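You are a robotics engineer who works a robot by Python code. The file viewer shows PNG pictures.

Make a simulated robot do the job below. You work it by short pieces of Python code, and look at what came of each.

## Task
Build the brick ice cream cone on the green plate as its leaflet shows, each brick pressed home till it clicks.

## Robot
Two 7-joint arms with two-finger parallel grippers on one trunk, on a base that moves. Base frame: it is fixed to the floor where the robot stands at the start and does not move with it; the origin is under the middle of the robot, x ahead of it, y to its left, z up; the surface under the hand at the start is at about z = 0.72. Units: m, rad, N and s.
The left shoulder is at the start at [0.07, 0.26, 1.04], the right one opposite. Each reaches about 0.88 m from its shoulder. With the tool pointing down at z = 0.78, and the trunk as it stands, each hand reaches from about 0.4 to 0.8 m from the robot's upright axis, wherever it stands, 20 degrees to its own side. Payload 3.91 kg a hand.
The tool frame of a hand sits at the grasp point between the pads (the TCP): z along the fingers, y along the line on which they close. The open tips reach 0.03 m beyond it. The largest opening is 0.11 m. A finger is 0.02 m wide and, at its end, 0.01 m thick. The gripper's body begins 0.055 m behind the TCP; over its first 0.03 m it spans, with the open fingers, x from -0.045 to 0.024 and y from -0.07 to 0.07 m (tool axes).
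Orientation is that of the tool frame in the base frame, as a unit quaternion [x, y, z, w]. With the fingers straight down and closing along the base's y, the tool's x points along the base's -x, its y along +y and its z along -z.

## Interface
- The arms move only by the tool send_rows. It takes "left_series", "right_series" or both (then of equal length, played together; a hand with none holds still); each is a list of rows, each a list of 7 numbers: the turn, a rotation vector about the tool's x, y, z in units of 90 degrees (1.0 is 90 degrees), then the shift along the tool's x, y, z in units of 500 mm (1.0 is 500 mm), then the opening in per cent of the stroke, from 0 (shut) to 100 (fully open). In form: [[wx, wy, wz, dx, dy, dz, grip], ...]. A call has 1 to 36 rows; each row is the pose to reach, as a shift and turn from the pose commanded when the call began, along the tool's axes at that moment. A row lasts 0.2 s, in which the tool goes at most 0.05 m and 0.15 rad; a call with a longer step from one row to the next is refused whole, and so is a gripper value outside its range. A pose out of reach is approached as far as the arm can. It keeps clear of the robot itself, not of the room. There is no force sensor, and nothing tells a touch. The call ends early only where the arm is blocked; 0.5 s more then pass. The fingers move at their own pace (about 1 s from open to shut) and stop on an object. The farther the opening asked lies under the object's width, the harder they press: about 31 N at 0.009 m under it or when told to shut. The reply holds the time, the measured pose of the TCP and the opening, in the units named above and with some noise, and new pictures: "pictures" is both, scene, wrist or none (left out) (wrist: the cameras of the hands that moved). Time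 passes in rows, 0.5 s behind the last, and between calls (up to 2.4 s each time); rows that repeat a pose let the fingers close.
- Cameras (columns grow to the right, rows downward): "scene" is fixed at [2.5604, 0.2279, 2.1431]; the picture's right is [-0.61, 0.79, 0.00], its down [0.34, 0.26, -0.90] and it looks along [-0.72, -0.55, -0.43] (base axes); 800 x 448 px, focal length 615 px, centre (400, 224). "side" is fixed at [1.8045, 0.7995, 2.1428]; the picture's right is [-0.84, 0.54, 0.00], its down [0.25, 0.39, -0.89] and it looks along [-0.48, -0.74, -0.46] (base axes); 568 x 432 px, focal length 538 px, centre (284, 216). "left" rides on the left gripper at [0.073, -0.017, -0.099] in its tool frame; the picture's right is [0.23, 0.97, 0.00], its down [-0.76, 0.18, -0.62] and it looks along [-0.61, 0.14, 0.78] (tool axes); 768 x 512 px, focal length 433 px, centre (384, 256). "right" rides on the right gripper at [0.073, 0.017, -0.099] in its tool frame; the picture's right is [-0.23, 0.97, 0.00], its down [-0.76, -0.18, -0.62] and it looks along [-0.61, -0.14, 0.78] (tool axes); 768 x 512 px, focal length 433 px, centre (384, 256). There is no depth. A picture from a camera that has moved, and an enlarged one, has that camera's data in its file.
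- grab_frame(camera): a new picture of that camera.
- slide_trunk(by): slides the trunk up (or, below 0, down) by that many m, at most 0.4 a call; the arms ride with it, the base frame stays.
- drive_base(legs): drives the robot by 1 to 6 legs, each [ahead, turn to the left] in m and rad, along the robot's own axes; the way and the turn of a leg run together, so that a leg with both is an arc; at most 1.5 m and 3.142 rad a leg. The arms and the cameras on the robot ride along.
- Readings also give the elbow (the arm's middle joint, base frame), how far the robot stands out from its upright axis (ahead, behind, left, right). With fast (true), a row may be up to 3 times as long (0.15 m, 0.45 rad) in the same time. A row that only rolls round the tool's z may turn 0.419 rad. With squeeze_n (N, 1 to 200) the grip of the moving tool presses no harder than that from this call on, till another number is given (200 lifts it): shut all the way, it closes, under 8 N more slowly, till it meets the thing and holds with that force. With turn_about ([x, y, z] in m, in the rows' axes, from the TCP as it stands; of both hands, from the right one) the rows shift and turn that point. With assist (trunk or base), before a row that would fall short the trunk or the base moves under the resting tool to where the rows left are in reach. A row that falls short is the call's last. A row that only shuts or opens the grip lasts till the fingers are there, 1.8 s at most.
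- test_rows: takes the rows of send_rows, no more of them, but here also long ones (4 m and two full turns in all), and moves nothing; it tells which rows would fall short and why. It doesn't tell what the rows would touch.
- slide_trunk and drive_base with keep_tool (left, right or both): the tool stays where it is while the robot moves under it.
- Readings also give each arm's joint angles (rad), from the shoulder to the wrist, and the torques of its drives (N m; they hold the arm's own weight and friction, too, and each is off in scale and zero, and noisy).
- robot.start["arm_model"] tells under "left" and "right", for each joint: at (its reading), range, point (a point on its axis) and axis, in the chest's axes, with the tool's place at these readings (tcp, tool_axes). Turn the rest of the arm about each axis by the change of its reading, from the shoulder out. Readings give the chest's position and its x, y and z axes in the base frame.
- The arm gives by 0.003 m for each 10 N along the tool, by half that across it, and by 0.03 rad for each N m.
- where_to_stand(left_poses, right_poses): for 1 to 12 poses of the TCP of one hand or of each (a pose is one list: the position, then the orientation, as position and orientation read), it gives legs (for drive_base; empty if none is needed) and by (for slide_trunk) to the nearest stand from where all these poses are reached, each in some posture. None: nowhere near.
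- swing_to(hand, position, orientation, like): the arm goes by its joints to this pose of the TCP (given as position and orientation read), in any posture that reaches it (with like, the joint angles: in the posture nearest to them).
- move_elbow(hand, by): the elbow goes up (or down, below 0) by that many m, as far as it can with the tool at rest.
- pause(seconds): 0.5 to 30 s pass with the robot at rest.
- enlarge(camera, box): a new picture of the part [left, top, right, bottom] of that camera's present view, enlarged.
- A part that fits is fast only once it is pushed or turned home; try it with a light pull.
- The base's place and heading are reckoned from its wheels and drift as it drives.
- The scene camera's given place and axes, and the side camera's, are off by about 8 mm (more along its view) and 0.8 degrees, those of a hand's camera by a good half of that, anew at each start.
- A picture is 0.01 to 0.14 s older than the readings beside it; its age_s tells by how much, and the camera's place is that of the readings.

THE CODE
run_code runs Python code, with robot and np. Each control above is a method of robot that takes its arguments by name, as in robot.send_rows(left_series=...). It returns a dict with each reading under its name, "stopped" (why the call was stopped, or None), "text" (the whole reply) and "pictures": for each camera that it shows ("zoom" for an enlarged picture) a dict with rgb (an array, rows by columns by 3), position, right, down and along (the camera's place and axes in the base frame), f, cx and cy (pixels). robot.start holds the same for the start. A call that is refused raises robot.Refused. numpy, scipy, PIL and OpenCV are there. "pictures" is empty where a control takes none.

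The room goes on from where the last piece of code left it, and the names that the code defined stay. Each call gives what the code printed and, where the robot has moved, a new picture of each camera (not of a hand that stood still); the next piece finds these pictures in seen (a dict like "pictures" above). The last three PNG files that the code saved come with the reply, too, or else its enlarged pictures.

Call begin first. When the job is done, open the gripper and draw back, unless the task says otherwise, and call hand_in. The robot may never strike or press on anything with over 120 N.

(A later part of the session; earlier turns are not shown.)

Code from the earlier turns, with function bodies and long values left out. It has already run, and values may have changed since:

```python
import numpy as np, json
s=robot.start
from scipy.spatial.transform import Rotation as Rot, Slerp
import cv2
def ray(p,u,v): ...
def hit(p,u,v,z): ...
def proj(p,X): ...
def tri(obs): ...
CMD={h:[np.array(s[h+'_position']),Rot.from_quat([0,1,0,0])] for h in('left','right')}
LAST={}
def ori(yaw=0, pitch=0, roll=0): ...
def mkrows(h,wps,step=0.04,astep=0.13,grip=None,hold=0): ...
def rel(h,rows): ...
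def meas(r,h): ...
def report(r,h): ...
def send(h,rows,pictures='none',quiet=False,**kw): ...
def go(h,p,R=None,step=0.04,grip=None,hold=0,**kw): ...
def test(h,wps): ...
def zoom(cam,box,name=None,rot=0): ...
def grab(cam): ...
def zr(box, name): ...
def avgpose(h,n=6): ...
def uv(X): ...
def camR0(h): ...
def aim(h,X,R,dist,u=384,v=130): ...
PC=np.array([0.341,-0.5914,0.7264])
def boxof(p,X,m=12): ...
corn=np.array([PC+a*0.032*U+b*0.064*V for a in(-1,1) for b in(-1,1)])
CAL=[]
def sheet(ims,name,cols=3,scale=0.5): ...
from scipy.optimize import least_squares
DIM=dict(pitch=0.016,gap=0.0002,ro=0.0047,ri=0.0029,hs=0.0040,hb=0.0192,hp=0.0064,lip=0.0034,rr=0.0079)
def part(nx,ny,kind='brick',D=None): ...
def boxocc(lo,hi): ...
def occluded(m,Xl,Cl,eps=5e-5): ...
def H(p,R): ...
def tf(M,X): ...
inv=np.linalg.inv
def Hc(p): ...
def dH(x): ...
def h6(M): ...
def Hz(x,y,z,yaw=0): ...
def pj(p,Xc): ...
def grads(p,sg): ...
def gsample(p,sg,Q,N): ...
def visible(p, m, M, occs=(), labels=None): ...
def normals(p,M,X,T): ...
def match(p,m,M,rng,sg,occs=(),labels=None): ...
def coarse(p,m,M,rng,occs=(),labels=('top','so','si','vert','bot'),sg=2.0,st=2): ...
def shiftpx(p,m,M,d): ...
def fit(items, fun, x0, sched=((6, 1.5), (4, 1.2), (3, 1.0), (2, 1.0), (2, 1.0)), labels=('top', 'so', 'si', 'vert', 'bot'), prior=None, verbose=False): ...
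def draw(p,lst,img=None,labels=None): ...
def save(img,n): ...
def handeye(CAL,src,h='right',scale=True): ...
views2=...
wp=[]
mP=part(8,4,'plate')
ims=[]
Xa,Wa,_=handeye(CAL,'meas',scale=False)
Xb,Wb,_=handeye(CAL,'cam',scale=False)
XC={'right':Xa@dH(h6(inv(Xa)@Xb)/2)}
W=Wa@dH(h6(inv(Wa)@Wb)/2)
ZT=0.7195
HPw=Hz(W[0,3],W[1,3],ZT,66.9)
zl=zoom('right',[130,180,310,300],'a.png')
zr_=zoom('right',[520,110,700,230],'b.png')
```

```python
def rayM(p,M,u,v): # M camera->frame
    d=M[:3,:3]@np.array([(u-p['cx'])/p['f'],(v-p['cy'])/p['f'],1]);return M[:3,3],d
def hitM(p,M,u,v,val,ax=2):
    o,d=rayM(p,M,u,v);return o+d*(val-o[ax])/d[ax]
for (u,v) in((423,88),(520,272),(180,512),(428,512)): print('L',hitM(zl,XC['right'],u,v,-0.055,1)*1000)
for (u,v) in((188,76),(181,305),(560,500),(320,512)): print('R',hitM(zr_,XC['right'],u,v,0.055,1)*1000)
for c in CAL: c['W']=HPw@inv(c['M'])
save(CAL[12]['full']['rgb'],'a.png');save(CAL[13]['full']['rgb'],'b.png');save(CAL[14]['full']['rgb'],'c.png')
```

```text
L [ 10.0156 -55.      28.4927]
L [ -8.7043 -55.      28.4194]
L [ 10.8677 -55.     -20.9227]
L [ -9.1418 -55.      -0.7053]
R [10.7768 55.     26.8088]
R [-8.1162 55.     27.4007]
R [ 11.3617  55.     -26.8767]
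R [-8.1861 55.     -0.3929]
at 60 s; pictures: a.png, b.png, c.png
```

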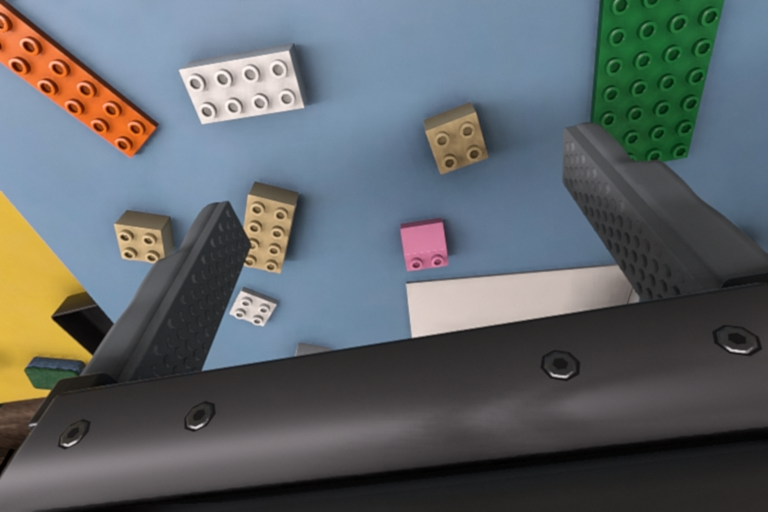

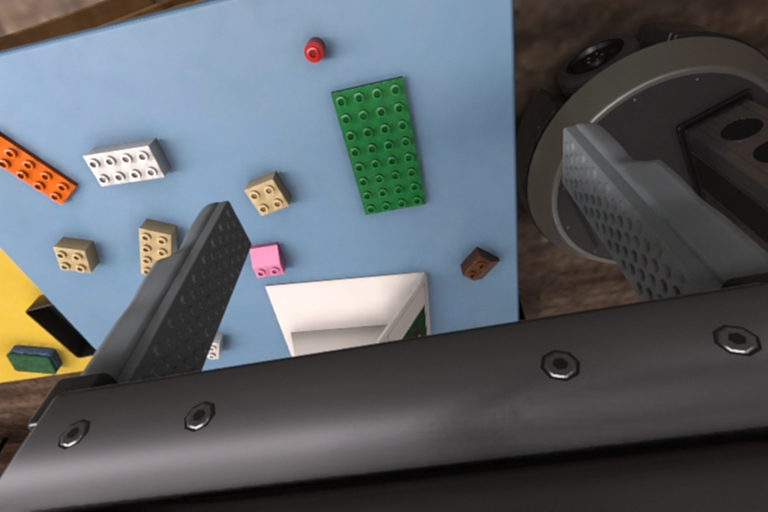

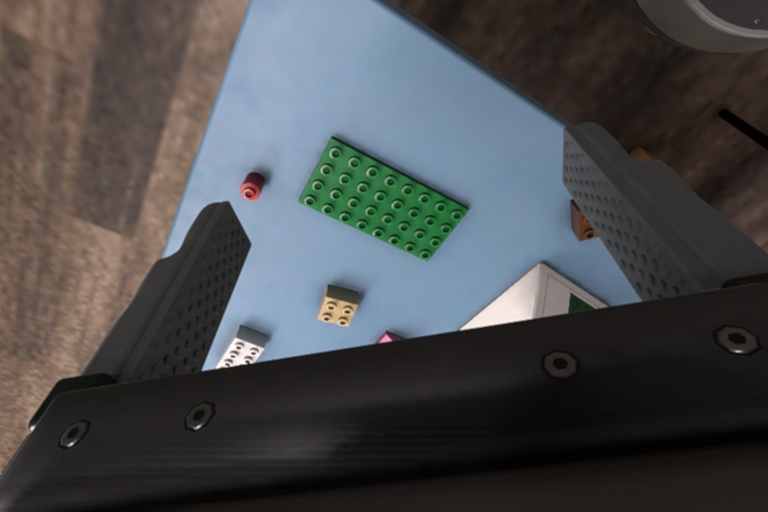

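```python
MOD={'tanA':part(2,2),'tanB':part(2,2),'tan24':part(4,2),'orange':part(6,2,'plate'),'pink23':part(3,2),'brown23':part(3,2),'white22':part(2,2),'pinkS':part(2,2,'slope'),'brownS':part(2,2,'slope'),'white24':part(4,2),'whiteP':part(2,2,'plate'),'red':part(1,1,'round')}
def init2(p,Wc,m,px1,s1,px2,s2):
    # two studs (pixels, model xy in pitches)
    z=ZT+m['h']+DIM['hs'];A=hitM(p,Wc,*px1,z);B=hitM(p,Wc,*px2,z)
    s1=np.array(s1)*.016;s2=np.array(s2)*.016
    yaw=np.arctan2(*(B-A)[1::-1])-np.arctan2(*(s2-s1)[::-1])
    c=(A+B)/2-Rot.from_euler('z',yaw).apply(np.r_[(s1+s2)/2,0])
    return Hz(c[0],c[1],ZT,np.degrees(yaw))
def yawof(M): return float(np.degrees(np.arctan2(M[1,0],M[0,0])))
def planar(x): return dH(np.array([x[0],x[1],0,0,0,x[2]]))
def fitflat(p,Wc,m,W0,occs=(),sched=((3,1.0),(2,0.8),(1.5,0.8))):
    x,info=fit([(p,m,occs)],lambda x:[inv(Wc)@W0@planar(x)],np.zeros(3),sched=sched);return W0@planar(x),info
LOC={}
c=CAL[12];p=c['full']
for n,a in dict(tanA=((442,141),(-.5,-.5),(474,154),(.5,.5)),tanB=((127,237),(-.5,-.5),(151,256),(.5,.5)),tan24=((258,209),(-1.5,.5),(272,264),(1.5,-.5)),orange=((32,46),(-1.5,.5),(122,143),(2.5,-.5)),white24=((197,82),(-1.5,.5),(286,97),(1.5,-.5)),whiteP=((247,300),(-.5,-.5),(258,319),(.5,.5)),pinkS=((416,264),(-.5,.5),(437,261),(-.5,-.5))).items():
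    m=MOD[n];best=None
    for sg in(1,-1):
        W0=init2(p,c['W'],m,a[0],(a[1][0],a[1][1]*sg),a[2],(a[3][0],a[3][1]*sg))
        W,info=fitflat(p,c['W'],m,W0)
        if best is None or info['inl']>best[1]['inl']: best=(W,info)
    LOC[n]=best[0];print(n,best[0][:2,3],uv(best[0][:3,3]),yawof(best[0]),best[1])
img=draw(p,[(MOD[n],inv(c['W'])@W,(),(255,0,0)) for n,W in LOC.items()],labels=('top','vert','bot'))
save(cv2.resize(img[:380,:570],None,fx=2,fy=2),'a.png')
c=CAL[13];X=hitM(c['full'],c['W'],313,54,ZT+0.023);print('red',X,uv(X));LOC['red']=Hz(X[0],X[1],ZT,0)
for c,pts in((CAL[12],((406,283),(628,265))),(CAL[13],((266,286),(427,272))),(CAL[14],((462,328),(542,262)))):
    print([uv(hitM(c['full'],c['W'],*q,ZT+.001)) for q in pts])
```

```text
tanA [ 0.4601 -0.6236] [ 0.6663 -0.3954  0.7195] 76.6691147622257 {'n': 339, 'inl': 0.96, 'mad': 0.4}
tanB [ 0.6891 -0.6899] [ 0.903  -0.3673  0.7195] 134.1952371522577 {'n': 377, 'inl': 0.77, 'mad': 0.47}
tan24 [ 0.6086 -0.6423] [ 0.8104 -0.3548  0.7195] 37.5912523522676 {'n': 619, 'inl': 0.71, 'mad': 0.49}
orange [ 0.6351 -0.7853] [ 0.8904 -0.4762  0.7195] 96.61499983898561 {'n': 692, 'inl': 0.85, 'mad': 0.43}
white24 [ 0.5445 -0.7249] [ 0.7834 -0.4558  0.7195] 153.58696056939624 {'n': 627, 'inl': 0.83, 'mad': 0.44}
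whiteP [ 0.6827 -0.5874] [ 0.8573 -0.2754  0.7195] 114.2433246051265 {'n': 334, 'inl': 0.72, 'mad': 0.47}
pinkS [ 0.5217 -0.5624] [ 0.6993 -0.315   0.7195] -114.75620453430486 {'n': 275, 'inl': 0.73, 'mad': 0.61}
red [ 0.3353 -0.6977  0.7425] [ 0.5802 -0.5122  0.7425]
[array([ 0.7212, -0.2723,  0.7205]), array([ 0.5401, -0.2531,  0.7205])]
[array([ 0.7212, -0.2723,  0.7205]), array([ 0.5289, -0.2526,  0.7205])]
[array([ 0.6402, -0.2638,  0.7205]), array([ 0.5304, -0.2519,  0.7205])]
at 60 s; pictures: a.png
```

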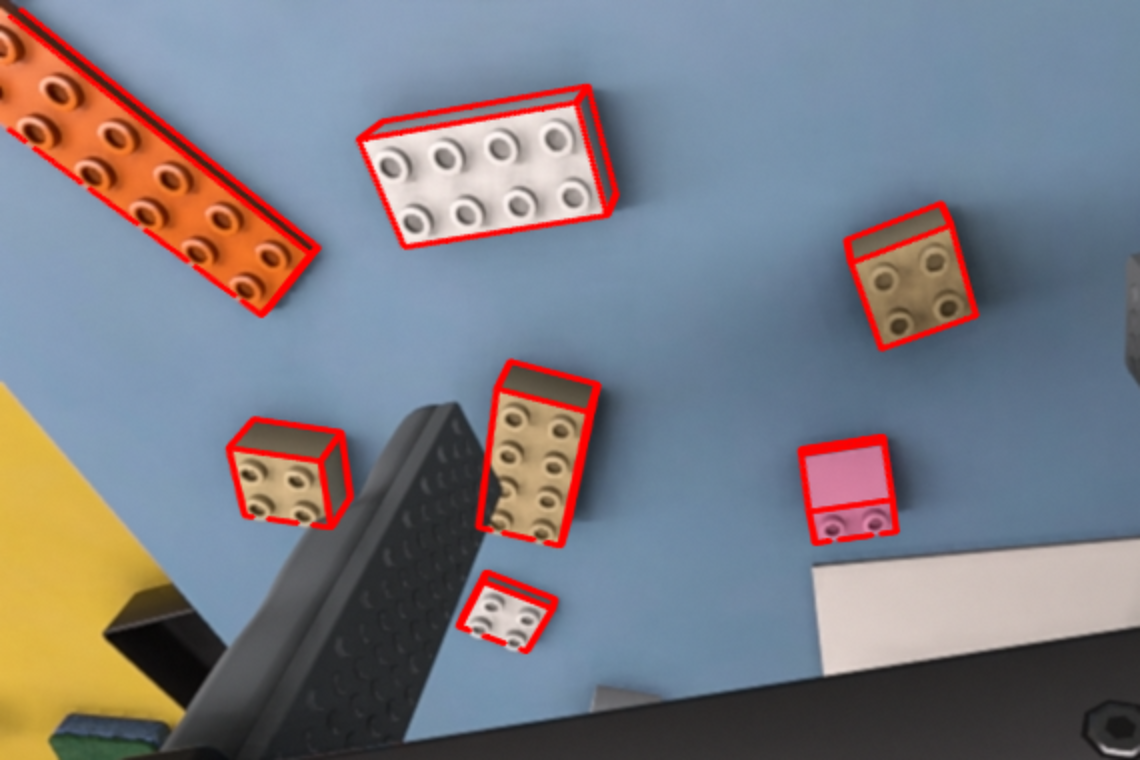

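```python
def handocc(w,h='right'):
    Xi=inv(XC[h]);o=[]
    for sg in(1,-1):
        for (t,z1) in((0.012,0.030),(0.021,0.004)):
            y0,y1=sorted((sg*(w/2-0.0003),sg*(w/2+t)));o.append((boxocc((-0.010,y0,-0.06),(0.012,y1,z1)),Xi))
    o.append((boxocc((-0.045,-0.09,-0.085),(0.025,0.09,-0.054)),Xi))
    return o
def Tc(h='right'): return H(*CMD[h])
def width(h='right'): return LAST['r'][h+'_width']
def pcam(): return dict(f=433.3,cx=384.,cy=256.)
def zbox(Xc,m=8,minw=128):
    q=pj(pcam(),Xc);l,t=q.min(0)-m;r_,b=q.max(0)+m
    w=max(r_-l,(b-t)*1.5,minw);cx,cy=(l+r_)/2,(t+b)/2
    w=min(768,int(np.ceil(w/6)*6));hh=w*2//3
    l=int(np.clip(cx-w/2,0,768-w));t=int(np.clip(cy-hh/2,0,512-hh))
    return [l,t,l+w,t+hh]
def d4(x): return dH(np.array([x[0],x[1],x[2],0,0,x[3]]))
def eul(M): return Rot.from_matrix(M[:3,:3]).as_euler('xyz',degrees=True)
def look(n,h='right',rng=24,name='a.png',extra=()):
    m=MOD[n];Wc=Tc(h)@XC[h];M=inv(Wc)@LOC[n];oc=handocc(width(h),h)+list(extra)
    p=zoom(h,zbox(tf(M,m['X']),14))
    d,sc=coarse(p,m,M,rng,oc);M=shiftpx(p,m,M,d)
    x,info=fit([(p,m,oc)],lambda x:[M@d4(x)],np.zeros(4),sched=((10,2),(6,1.5),(4,1.2),(3,1),(2,1),(2,1)));M=M@d4(x)
    W=Wc@M;print(n,'shift',d,info,'at',W[:3,3],'yaw %.2f'%yawof(W),'moved mm',(W[:3,3]-LOC[n][:3,3])*1000)
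    LOC[n]=W;save(draw(p,[(m,M,oc,(255,0,0))]),name);return p,M
TIP=0.029
g=LOC['tanA'];yw=yawof(g)
r=go('right',(g[0,3],g[1,3],0.86),ori(yw),grip=60)
r=go('right',(g[0,3],g[1,3],ZT+TIP+0.040),ori(yw),step=0.02,hold=2)
p,M=look('tanA')
def fitdims(n,p,M,keys,oc=()):
    m0=MOD[n];D0=dict(DIM)
    for it in range(3):
        m=part(m0['nx'],m0['ny'],m0['kind'],D0);i,q,N,w=match(p,m,M,4 if it==0 else 2.5,1.0,oc,('top','so','si','vert','bot','sb'))
        dX=[]
        for k in keys:
            D=dict(D0);D[k]+=1e-7;dX.append((part(m0['nx'],m0['ny'],m0['kind'],D)['X']-m['X'])/1e-7)
        dX=np.array(dX);K=len(keys)
        so=least_squares(lambda x:w*((pj(p,tf(M@dH(x[K:]),(m['X']+np.tensordot(x[:K],dX,1))[i]))-q)*N).sum(1),np.zeros(K+6),loss='soft_l1',f_scale=0.5,x_scale=1e-3)
        for k,v in zip(keys,so.x): D0[k]+=v
        M=M@dH(so.x[K:])
    print({k:round(float(D0[k])*1000,2) for k in keys},np.median(np.abs(so.fun)));return D0,M
D0,M2=fitdims('tanA',p,M,['gap','ro','ri','hs','hb']);W=Tc()@XC['right']@M2;print(W[:3,3],eul(W))
```

```text
right t=60.9 pos [ 0.4583 -0.6257  0.858 ] err(mm) [-1.7963 -2.0789 -2.    ] rot err(deg) [0.2 0.3 0.1] w 0.0661 stopped None
right t=62.3 pos [ 0.458  -0.6249  0.7884] err(mm) [-2.0963 -1.2789 -0.1   ] rot err(deg) [0.02 0.16 0.1 ] w 0.0661 stopped None
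tanA shift [-4. 12.] {'n': 344, 'inl': 0.96, 'mad': 0.36} at [ 0.4607 -0.6231  0.7206] yaw 76.47 moved mm [0.6268 0.4919 1.0806]
{'gap': 0.46, 'ro': 4.63, 'ri': 2.95, 'hs': 4.1, 'hb': 18.83} 0.1924256342427863
[ 0.4608 -0.6229  0.7205] [-0.0401  0.0578 76.4546]
at 62 s; pictures: scene, right, side, a.png
```

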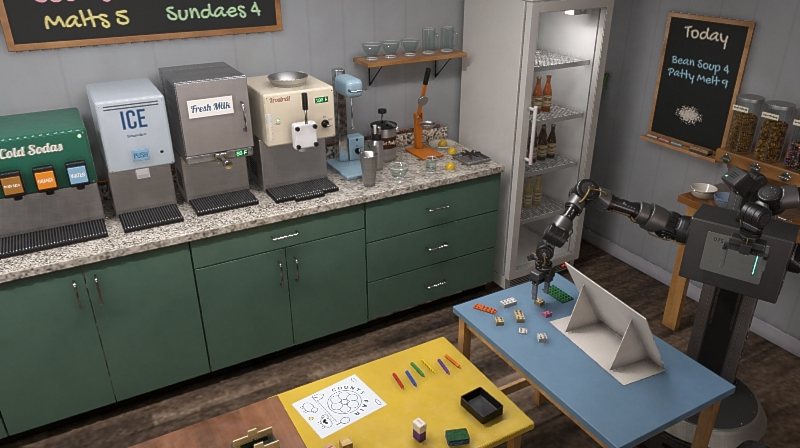

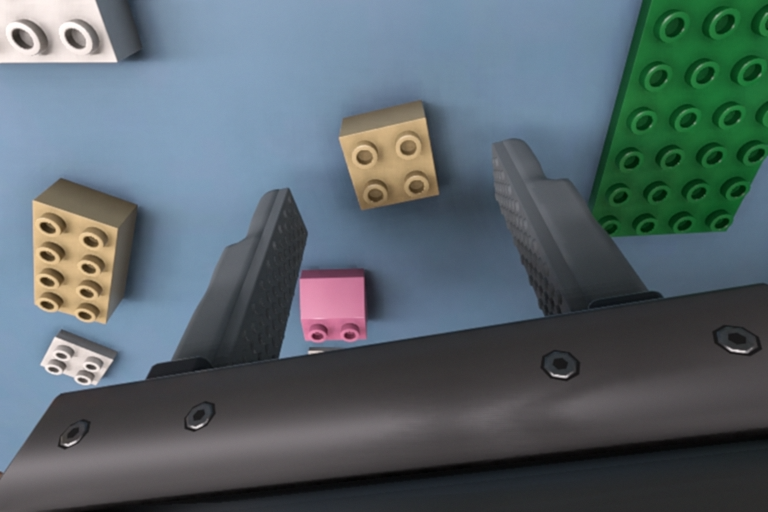

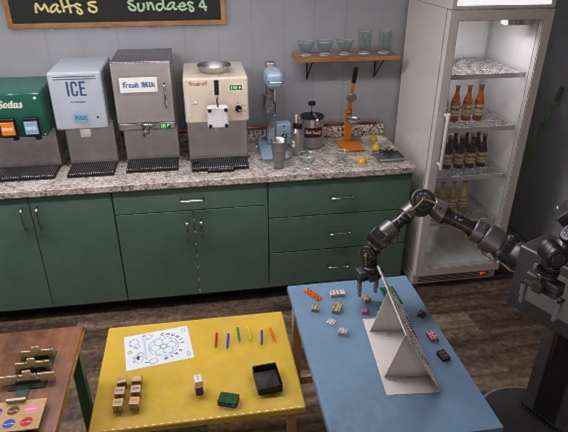

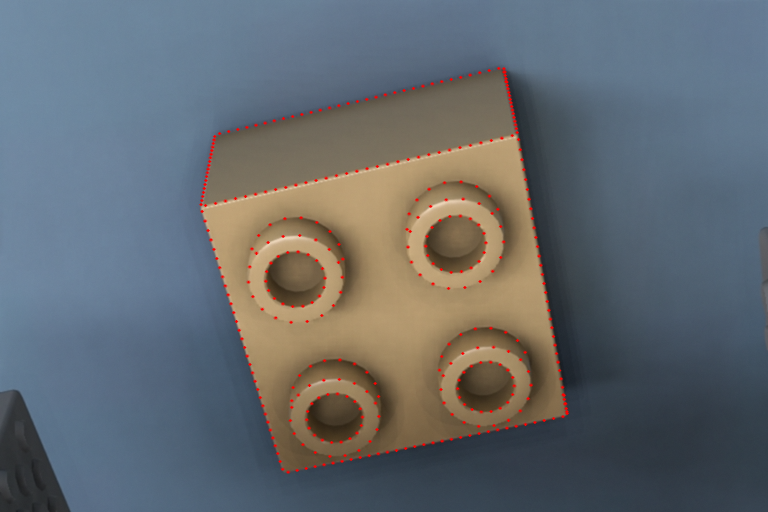

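```python
DIM.update(gap=0.0005,ro=0.00463,ri=0.00294,hs=0.00393,hb=0.0192,hp=0.0064)
_part0=part
def part(nx,ny,kind='brick',D=None):
    D=dict(D or DIM);e=0.00018
    D2=dict(D);D2['hb']-=2*e;D2['hp']-=2*e;D2['hs']+=e;D2['lip']-=e
    m=_part0(nx,ny,kind,D2);m['X'][:,2]+=e
    if m['planes'] is not None: m['planes']=(m['planes'][0],m['planes'][1]+m['planes'][0][:,2]*e)
    m['cyl']=[(x,y,a+e,b+e,r_) for x,y,a,b,r_ in m['cyl']];m['h']+=2*e
    return m
MOD={n:part(m['nx'],m['ny'],m['kind']) for n,m in MOD.items()};MOD['plate']=part(8,4,'plate')
def grip(h,g,n=1,**kw):
    return send(h,[(CMD[h][0],CMD[h][1],g)]*n,**kw)
def inhand(n,G0,h='right',name='b.png',rng=20,extra=()):
    m=MOD[n];M=inv(XC[h])@G0;oc=handocc(width(h),h)+list(extra)
    p=zoom(h,zbox(tf(M,m['X']),12))
    d,sc=coarse(p,m,M,rng,oc);M=shiftpx(p,m,M,d)
    x,info=fit([(p,m,oc)],lambda x:[M@dH(x)],np.zeros(6),sched=((10,2),(6,1.5),(4,1.2),(3,1),(2,1),(2,1)));M=M@dH(x)
    G=XC[h]@M;Gv=H((0,0,0),Rot.from_quat([0,1,0,0]))@G
    print(n,'in hand: shift',d,info,'pos(tool) mm',G[:3,3]*1000,'eul',eul(Gv))
    if name: save(draw(p,[(m,M,oc,(255,0,0))]),name)
    return G
p,M=look('tanA')
g=LOC['tanA'];yw=yawof(g)
r=go('right',(g[0,3],g[1,3],g[2,3]+TIP+0.007),ori(yw),step=0.01,hold=2)
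p,M=look('tanA')
G0=inv(Tc())@LOC['tanA'];print(G0[:3,3]*1000)
```

```text
tanA shift [0. 0.] {'n': 349, 'inl': 0.99, 'mad': 0.23} at [ 0.4608 -0.623   0.7204] yaw 76.47 moved mm [ 0.0722  0.1389 -0.1361]
right t=63.7 pos [ 0.4584 -0.6238  0.757 ] err(mm) [-2.3953 -0.8097  0.5555] rot err(deg) [0.02 0.16 0.05] w 0.0661 stopped None
tanA shift [-8.  6.] {'n': 358, 'inl': 0.92, 'mad': 0.27} at [ 0.4618 -0.6226  0.7201] yaw 76.82 moved mm [ 1.0095  0.382  -0.3179]
[-0.6076 -0.8921 36.3179]
at 64 s; pictures: scene, right, side, a.png
```

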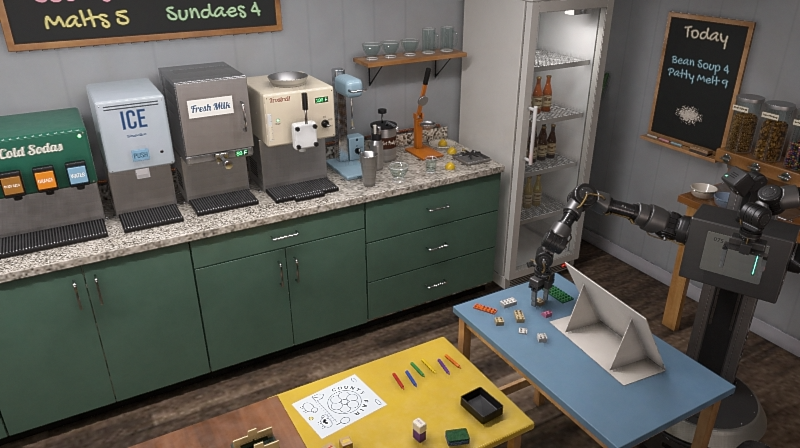

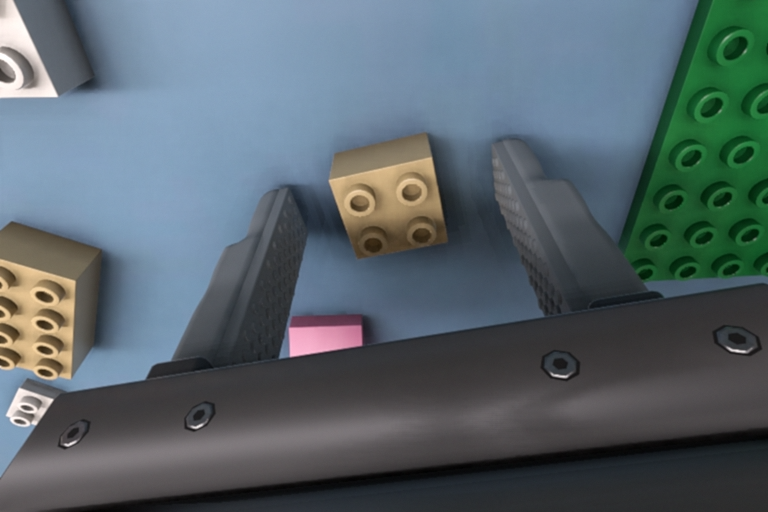

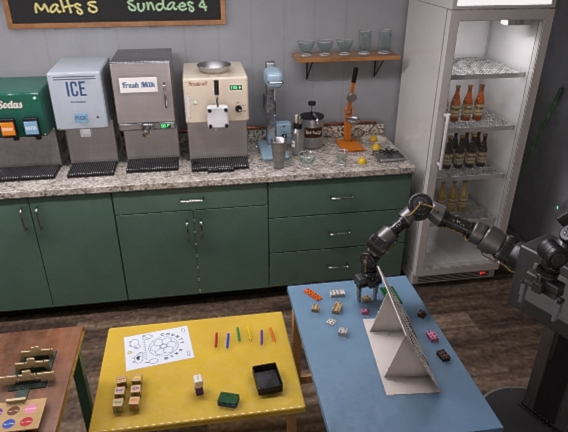

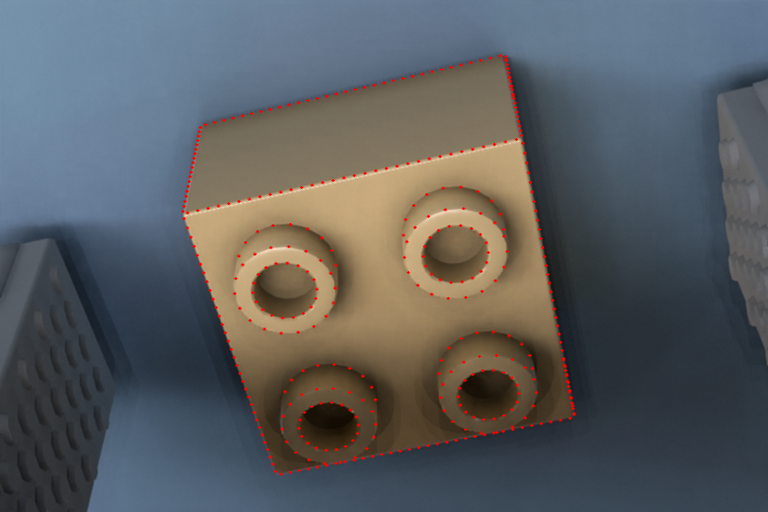

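```python
g=LOC['tanA'];yw=yawof(g)
r=go('right',(g[0,3],g[1,3],g[2,3]+TIP+0.007),ori(yw),hold=1)
r=grip('right',32); r=grip('right',0)
G=inhand('tanA',inv(Tc())@LOC['tanA'],name='a.png')
r=go('right',CMD['right'][0]+[0,0,0.04],step=0.015,hold=1)
G=inhand('tanA',G)
```

```text
right t=64.3 pos [ 0.4609 -0.6221  0.7561] err(mm) [-0.9048  0.5083 -0.0265] rot err(deg) [0.02 0.16 0.11] w 0.0661 stopped None
right t=65.0 pos [ 0.4611 -0.6223  0.7558] err(mm) [-0.7048  0.3083 -0.3265] rot err(deg) [0.02 0.16 0.11] w 0.035 stopped None
right t=65.8 pos [ 0.4613 -0.6226  0.7565] err(mm) [-0.5048  0.0083  0.3735] rot err(deg) [0.02 0.16 0.11] w 0.0306 stopped None
tanA in hand: shift [ 0. -6.] {'n': 290, 'inl': 0.87, 'mad': 0.3} pos(tool) mm [ 0.5098  0.0469 36.3018] eul [-0.1571  0.1719 -0.1157]
right t=66.8 pos [ 0.4608 -0.6227  0.7961] err(mm) [-1.0048 -0.0917 -0.0265] rot err(deg) [0.02 0.16 0.11] w 0.0306 stopped None
tanA in hand: shift [0. 0.] {'n': 290, 'inl': 0.88, 'mad': 0.28} pos(tool) mm [ 0.4939  0.0146 36.3719] eul [-0.2001  0.2116 -0.1225]
at 67 s; pictures: scene, right, side, a.png, b.png
```

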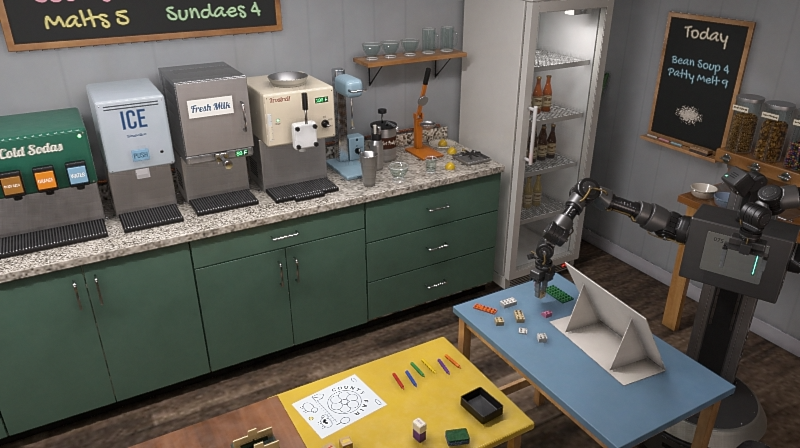

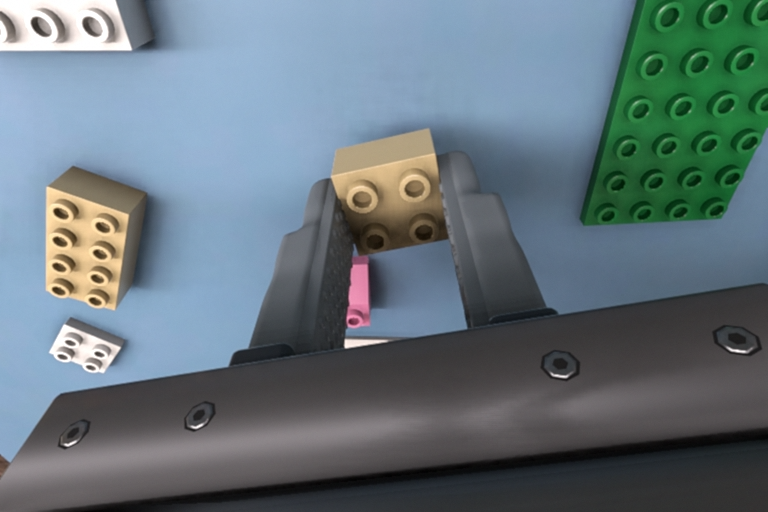

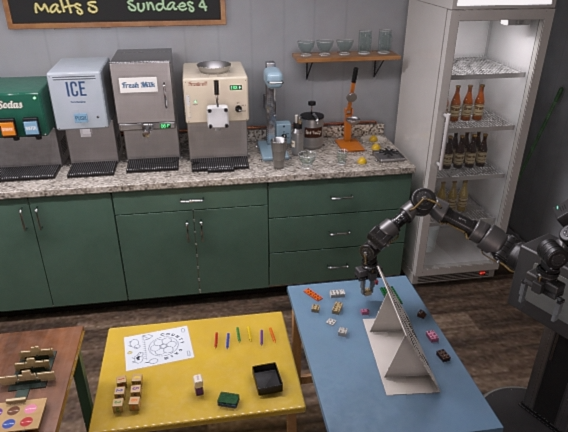

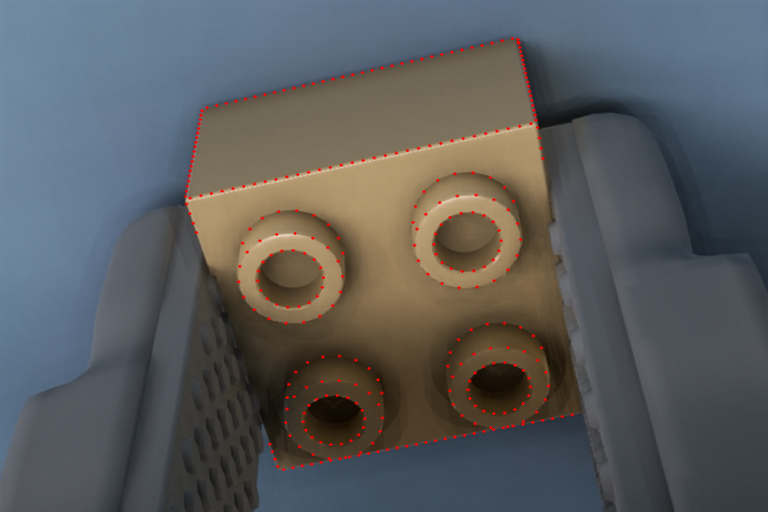

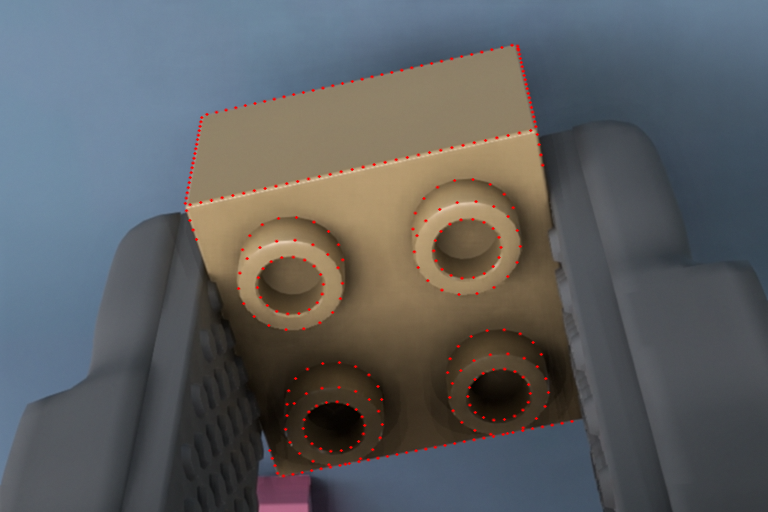

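```python
hb,hp=0.0192,0.0064
SLOT={'plate':np.eye(4),'tanA':Hz(0,0,hp),'tanB':Hz(0,0,hp+hb),'tan24':Hz(0,0,hp+2*hb),'orange':Hz(0,0,hp+3*hb),
 'pink23':Hz(.024,0,2*hp+3*hb),'brown23':Hz(-.024,0,2*hp+3*hb),'white22':Hz(0,0,2*hp+4*hb),'pinkS':Hz(.032,0,2*hp+4*hb),'brownS':Hz(-.032,0,2*hp+4*hb,180),
 'white24':Hz(0,0,2*hp+5*hb),'whiteP':Hz(0,0,2*hp+6*hb),'red':Hz(.008,.008,3*hp+6*hb)}
BUILT=['plate'];LOC['plate']=HPw.copy();HELD={}
def struct(h='right',name='a.png',rng=16,names=None,free=6,focus=None,pic=None):
    Wc=Tc(h)@XC[h];M=inv(Wc)@LOC['plate'];oc0=handocc(width(h),h)
    if h in HELD: n,G=HELD[h];oc0=oc0+[(MOD[n],inv(XC[h])@G)]
    names=names or BUILT
    pts=np.vstack([tf(M@SLOT[n],MOD[n]['X'][::5]) for n in (focus or names)])
    p=pic or zoom(h,zbox(pts,10))
    def items(M): return [(p,MOD[n],oc0+[(MOD[k],M@SLOT[k]) for k in BUILT if k!=n]) for n in names]
    # coarse shift over all parts
    qs=[];Ns=[]
    for (p_,m,oc),n in zip(items(M),names):
        v=visible(p,m,M@SLOT[n],oc,('top','so','si','vert','bot'))
        if v.any(): q,N=normals(p,M@SLOT[n],m['X'][v],m['T'][v]);qs.append(q);Ns.append(N)
    q=np.vstack(qs);N=np.vstack(Ns);g=np.arange(-rng,rng+.1,2);D=np.array([(a,b) for a in g for b in g])
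    d=D[np.sqrt(gsample(p,2.0,q[:,None]+D[None],N)).mean(0).argmax()]
    M=M.copy();M[:2,3]+=d*(M@SLOT[names[-1]])[2,3]/p['f']
    piv=SLOT[names[-1]];pinv=inv(piv)
    x,info=fit(items(M),lambda x:[M@piv@d4(x)@pinv@SLOT[n] for n in names],np.zeros(4),sched=((7,1.6),(4,1.2)));M=M@piv@d4(x)@pinv
    f=dH if free==6 else d4
    x,info=fit(items(M),lambda x:[M@piv@f(x)@pinv@SLOT[n] for n in names],np.zeros(free),sched=((4,1.2),(3,1),(2,1),(2,1)));M=M@piv@f(x)@pinv
    W=Wc@M;print(' struct: shift',d,info,'at',W[:3,3],'eul',eul(W).round(2))
    LOC['plate']=W
    if name:
        img=draw(p,[(m,M@SLOT[n],oc,(255,0,0)) for (p_,m,oc),n in zip(items(M),names)])
        if h in HELD: img=draw(p,[(MOD[HELD[h][0]],inv(XC[h])@HELD[h][1],handocc(width(h),h),(0,255,255))],img)
        save(img,name)
    return W
def relerr(h='right'):
    n,G=HELD[h];E=inv(LOC['plate']@SLOT[n])@Tc(h)@G
    print(' >> %s vs slot: mm'%n,(E[:3,3]*1000).round(2),'deg',eul(E).round(2));return E
def level(W): return Hz(W[0,3],W[1,3],W[2,3],yawof(W))
def toslot(dz,h='right',dx=0,dy=0,tilt=False,**kw):
    n,G=HELD[h];S=LOC['plate']@SLOT[n]@Hz(dx,dy,dz);T=S@inv(G)
    if not tilt: # keep the tool's present tilt, change only yaw
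        R0=CMD[h][1];a=yawof(S)-yawof(Tc(h)@G);R=Rot.from_euler('z',a,degrees=True)*R0
        T=H(S[:3,3]-R.apply(G[:3,3]),R)
    return go(h,T[:3,3],Rot.from_matrix(T[:3,:3]),**kw)
HELD['right']=('tanA',G)
r=toslot(0.035,quiet=True); r=toslot(0.012,step=0.01,hold=2)
struct();E=relerr()
```

```text
right t=69.5 pos [ 0.343  -0.5916  0.7737] err(mm) [-1.4675 -0.2022 -0.5719] rot err(deg) [0.19 0.13 0.14] w 0.0306 stopped None
 struct: shift [2. 6.] {'n': 764, 'inl': 0.93, 'mad': 0.27} at [ 0.3447 -0.5904  0.7197] eul [ 0.05  0.02 66.85]
 >> tanA vs slot: mm [-1.49 -0.12 11.78] deg [-0.25  0.19  0.05]
at 70 s; pictures: scene, right, side, a.png
```

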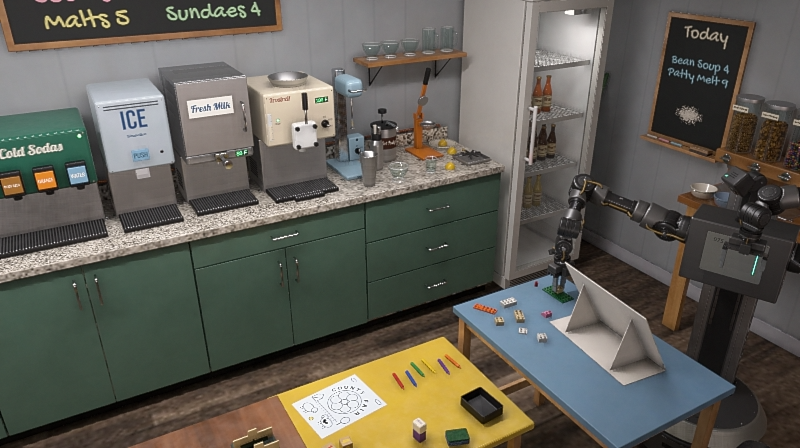

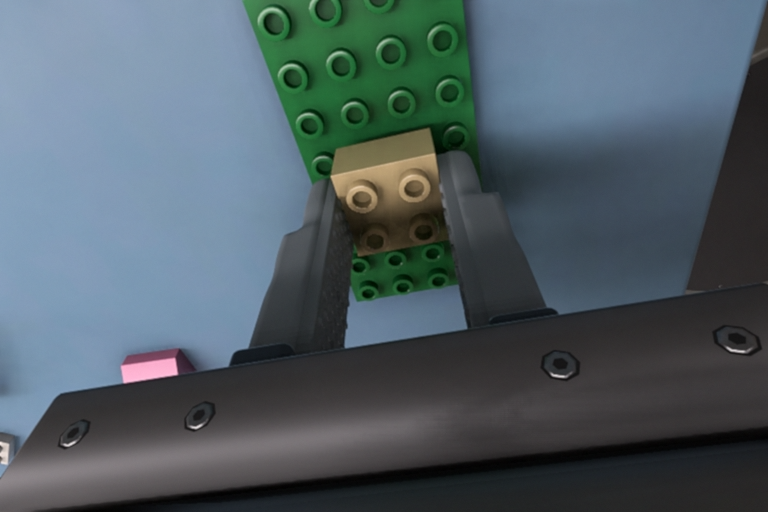

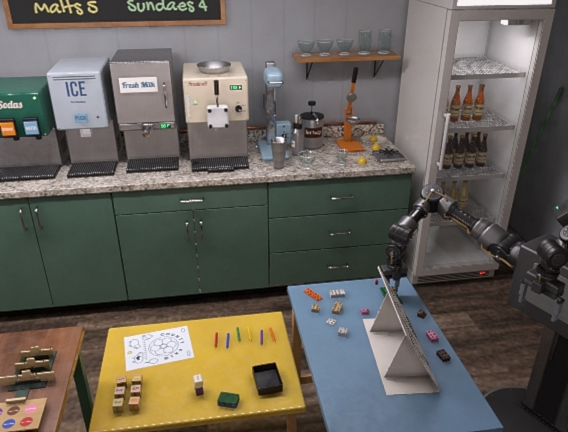

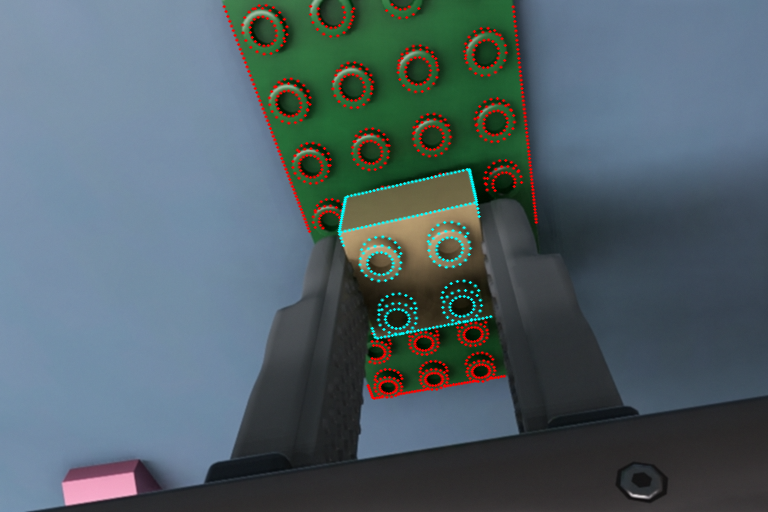

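```python
for dz in(0.008,0.006,0.005):
    r=toslot(dz,hold=1);struct();E=relerr()
print(r['right_joint torques'])
```

```text
right t=70.1 pos [ 0.344  -0.5904  0.7713] err(mm) [-0.9442 -0.4207  0.8098] rot err(deg) [0.19 0.13 0.03] w 0.0306 stopped None
 struct: shift [-2. -2.] {'n': 744, 'inl': 0.94, 'mad': 0.27} at [ 0.3447 -0.5909  0.7198] eul [ 0.01  0.03 66.81]
 >> tanA vs slot: mm [0.48 0.14 7.91] deg [-0.21  0.19  0.04]
right t=70.6 pos [ 0.345  -0.5905  0.7683] err(mm) [ 0.1151 -0.0262 -0.2827] rot err(deg) [0.19 0.13 0.23] w 0.0306 stopped None
 struct: shift [-2.  0.] {'n': 744, 'inl': 0.93, 'mad': 0.25} at [ 0.3447 -0.5912  0.7201] eul [ 0.01  0.01 66.75]
 >> tanA vs slot: mm [0.25 0.14 5.72] deg [-0.21  0.2   0.06]
right t=71.2 pos [ 0.345  -0.5908  0.7678] err(mm) [ 0.0827 -0.041  -0.0588] rot err(deg) [0.19 0.13 0.29] w 0.0306 stopped None
 struct: shift [0. 0.] {'n': 746, 'inl': 0.94, 'mad': 0.27} at [ 0.3446 -0.5912  0.7197] eul [ 0.03  0.01 66.7 ]
 >> tanA vs slot: mm [ 0.02 -0.08  5.39] deg [-0.23  0.2   0.05]
[11.88, 16.41, 8.1, -0.74, 0.11, -0.08, -0.04]
at 71 s; pictures: scene, right, side, a.png
```

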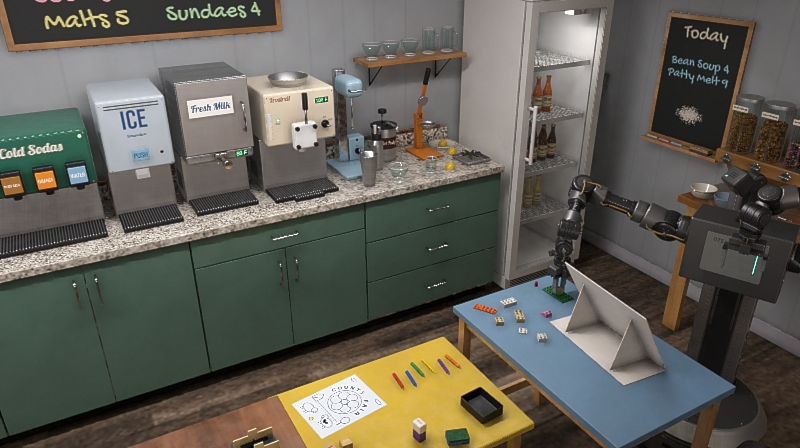

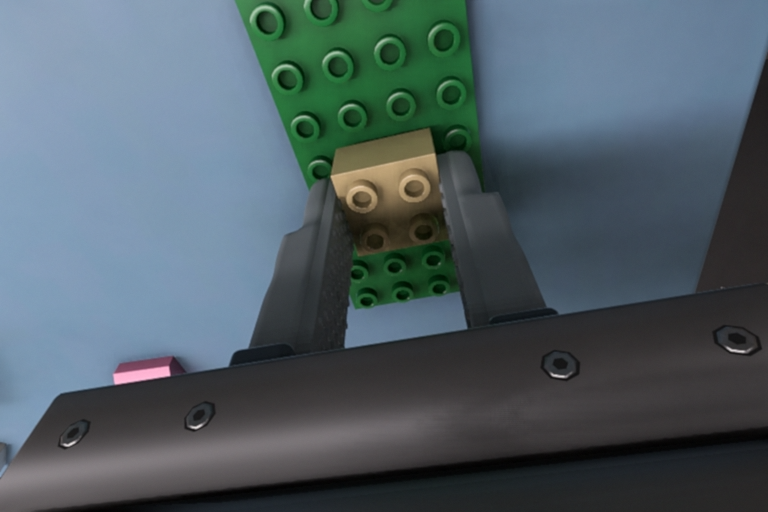

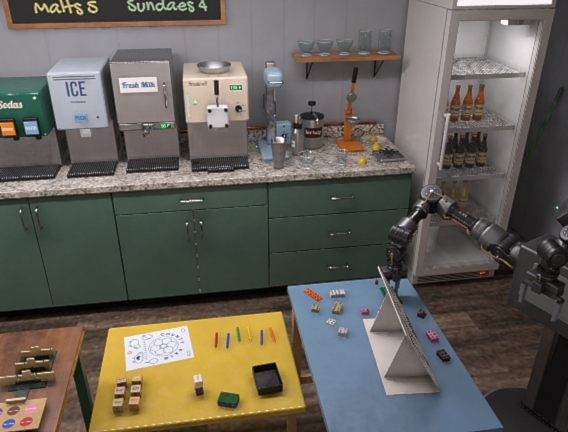

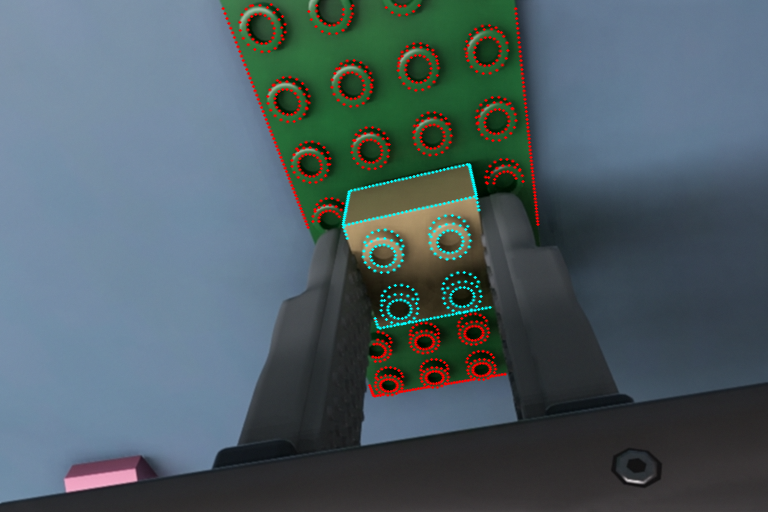

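```python
AM=s['arm_model']
def fk(h,q):
    a=AM[h];T=np.eye(4);pts=[];axs=[]
    for i in range(7):
        p_=np.array(a['point'][i]);ax=np.array(a['axis'][i]);ax=ax/np.linalg.norm(ax)
        pts.append(tf(T,p_));axs.append(T[:3,:3]@ax)
        R=Rot.from_rotvec(ax*(q[i]-a['at'][i])).as_matrix();T=T@H(p_-R@p_,R)
    return tf(T,np.array(a['tcp'])),np.array(pts),np.array(axs)
def force(r,r0,h='right'):
    tcp,pts,axs=fk(h,r[h+'_joint angles']);J=np.cross(axs,tcp+[0,0,-0.03]-pts)
    dt=np.array(r[h+'_joint torques'])-np.array(r0[h+'_joint torques'])
    return -np.linalg.lstsq(J,dt,rcond=None)[0]
def remeasure(h='right',name='a.png',**kw):
    n,G=HELD[h];G=inhand(n,G,h,name='b.png',rng=10);HELD[h]=(n,G);struct(h,name=name,**kw);return relerr(h)
r0=r;z0=CMD['right'][0][2]-E[2,3]
for k in range(4):
    r=go('right',CMD['right'][0]-[0,0,0.002],hold=1,quiet=True)
    print('cmd height above seat mm %.1f'%((CMD['right'][0][2]-z0)*1000),'F',force(r,r0).round(1),r['stopped'])
    E=remeasure()
```

```text
cmd height above seat mm 3.4 F [ 1.1 -1.   0.1] None
tanA in hand: shift [0. 0.] {'n': 293, 'inl': 0.88, 'mad': 0.26} pos(tool) mm [ 0.6951  0.1866 36.0223] eul [ 0.2648  0.1512 -0.0093]
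 struct: shift [0. 0.] {'n': 743, 'inl': 0.94, 'mad': 0.27} at [ 0.3447 -0.5912  0.7195] eul [ 0.03 -0.05 66.73]
 >> tanA vs slot: mm [-0.18  0.22  3.95] deg [0.24 0.2  0.14]
cmd height above seat mm 1.4 F [-0.2 -0.   5.3] None
tanA in hand: shift [0. 0.] {'n': 292, 'inl': 0.9, 'mad': 0.26} pos(tool) mm [ 0.6891  0.1666 36.0279] eul [ 0.229   0.1436 -0.0334]
 struct: shift [ 0. -2.] {'n': 743, 'inl': 0.94, 'mad': 0.27} at [ 0.3447 -0.5912  0.7177] eul [ 0.07 -0.07 66.71]
 >> tanA vs slot: mm [-0.2   0.2   3.74] deg [0.16 0.22 0.13]
cmd height above seat mm -0.6 F [ 0.3 -0.   9.2] None
tanA in hand: shift [0. 0.] {'n': 292, 'inl': 0.9, 'mad': 0.25} pos(tool) mm [ 0.6814  0.1743 36.0363] eul [ 0.2349  0.1344 -0.027 ]
 struct: shift [ 0. -2.] {'n': 742, 'inl': 0.94, 'mad': 0.26} at [ 0.3447 -0.5912  0.716 ] eul [ 0.1  -0.18 66.71]
 >> tanA vs slot: mm [-0.18  0.2   3.38] deg [0.14 0.32 0.13]
cmd height above seat mm -2.6 F [-0.4 -0.1  9. ] None
tanA in hand: shift [0. 0.] {'n': 290, 'inl': 0.9, 'mad': 0.24} pos(tool) mm [ 0.6039  0.1454 36.1089] eul [ 0.192   0.0506 -0.0595]
 struct: shift [0. 0.] {'n': 744, 'inl': 0.94, 'mad': 0.26} at [ 0.3447 -0.5912  0.716 ] eul [ 0.02 -0.15 66.71]
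 >> tanA vs slot: mm [-0.13  0.16  1.35] deg [0.17 0.2  0.1 ]
at 73 s; pictures: scene, right, side, b.png, a.png
```

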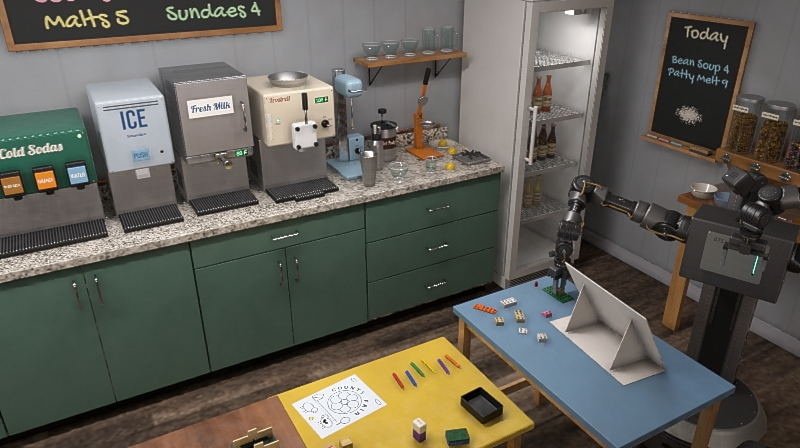

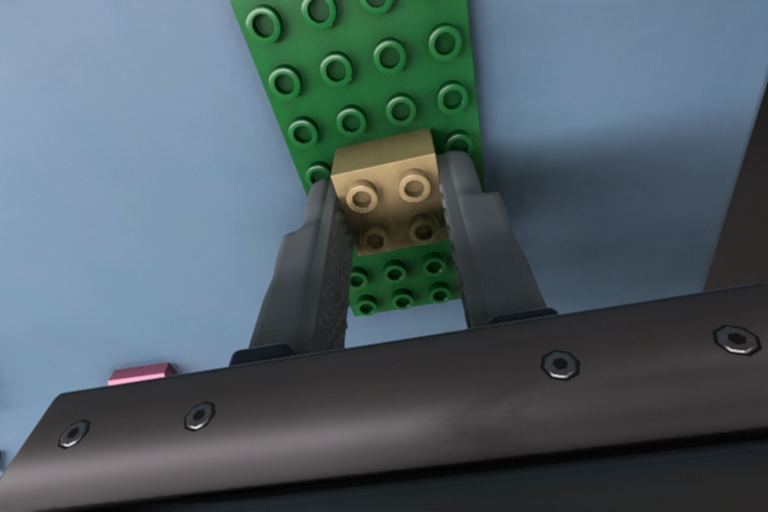

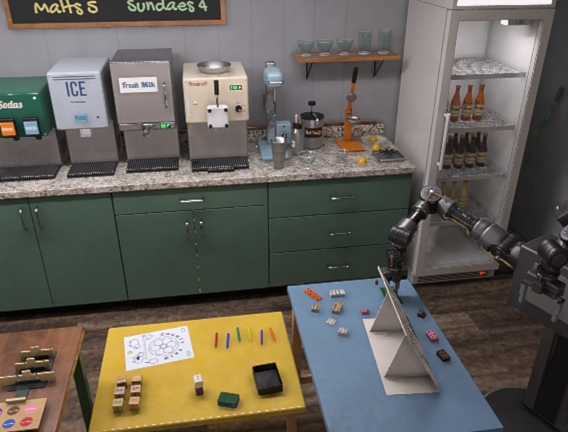

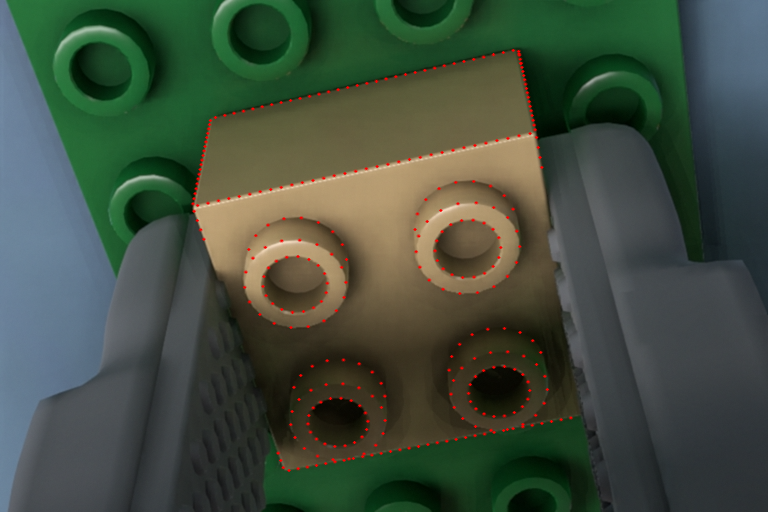

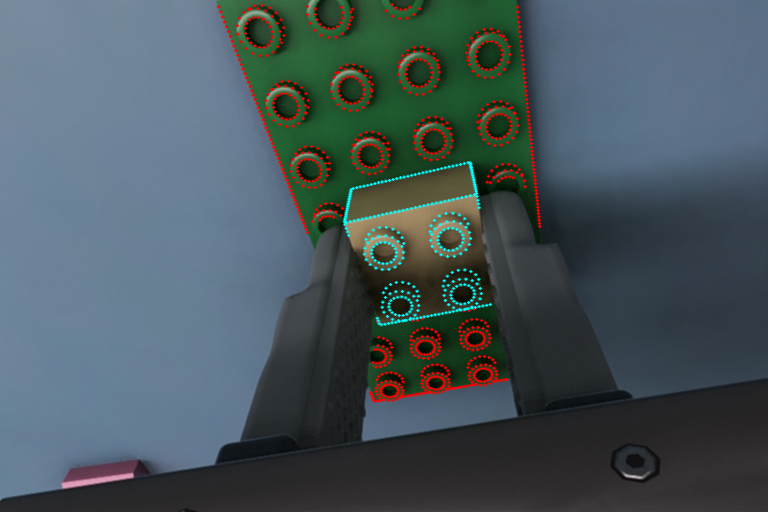

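```python
for k in range(3):
    r=go('right',CMD['right'][0]-[0,0,0.002],hold=1,quiet=True)
    print('cmd height above seat mm %.1f'%((CMD['right'][0][2]-z0)*1000),'F',force(r,r0).round(1),r['stopped'])
    E=remeasure()
print(r['text'])
```

```text
cmd height above seat mm -4.6 F [-0.4  0.  11.1] None
tanA in hand: shift [0. 0.] {'n': 290, 'inl': 0.9, 'mad': 0.26} pos(tool) mm [ 0.6208  0.1361 36.1095] eul [ 0.1799  0.0928 -0.0616]
 struct: shift [ 0. -2.] {'n': 747, 'inl': 0.93, 'mad': 0.27} at [ 0.3447 -0.5912  0.7148] eul [ 0.13 -0.15 66.71]
 >> tanA vs slot: mm [-0.12  0.15  0.58] deg [0.05 0.25 0.1 ]
cmd height above seat mm -6.6 F [ 1.1  0.8 15.5] None
tanA in hand: shift [0. 0.] {'n': 290, 'inl': 0.9, 'mad': 0.27} pos(tool) mm [ 0.6206  0.1353 36.1186] eul [ 0.179   0.0981 -0.0597]
 struct: shift [ 0. -4.] {'n': 746, 'inl': 0.93, 'mad': 0.28} at [ 0.3447 -0.5912  0.7128] eul [ 0.24 -0.04 66.68]
 >> tanA vs slot: mm [-0.12  0.15  0.52] deg [-0.06  0.14  0.13]
cmd height above seat mm -8.6 F [ 1.3  0.8 18.2] None
tanA in hand: shift [0. 0.] {'n': 290, 'inl': 0.89, 'mad': 0.27} pos(tool) mm [ 0.6137  0.1325 36.1107] eul [ 0.1794  0.0812 -0.0653]
 struct: shift [ 0. -4.] {'n': 745, 'inl': 0.93, 'mad': 0.27} at [ 0.3447 -0.5912  0.7108] eul [ 0.26 -0.05 66.68]
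 >> tanA vs slot: mm [-0.12  0.14  0.51] deg [-0.08  0.13  0.13]
time: 74.8
left_position: [0.3305, 0.0519, 1.0789]
left_orientation: [0.001, 1.0, -0.001, 0.0]
left_width: 0.11
left_joint angles: [2.786, 0.164, -1.974, 2.065, -0.716, 0.958, -2.621]
left_joint torques: [10.72, 3.05, 3.67, -7.05, 0.02, -0.05, -0.01]
left_elbow: [0.2119, 0.2946, 1.3894]
right_position: [0.345, -0.59, 0.7633]
right_orientation: [-0.553, 0.833, 0.0, 0.0]
right_width: 0.0306
right_joint angles: [-0.335, 1.857, -0.063, 1.904, -1.098, 0.127, 0.805]
right_joint torques: [4.78, 11.77, 3.91, 0.2, 0.37, -0.06, -0.04]
right_elbow: [0.1348, -0.6212, 1.1294]
right joints allow a turn about the tool's z of: [2.269, -4.014]
trunk travel left (down, up): [-0.55, 0.39]
robot x, y, heading: [0.0011, 0.0029, -0.0]
stands out: [0.405, 0.284, 0.372, 0.695]
chest position: [-0.0012, 0.0011, 1.0395]
chest axes: [[1.0, 0.0, 0.0012], [0.0, 1.0, -0.0017], [-0.0012, 0.0017, 1.0]]
at 75 s; pictures: scene, side, b.png, a.png
```

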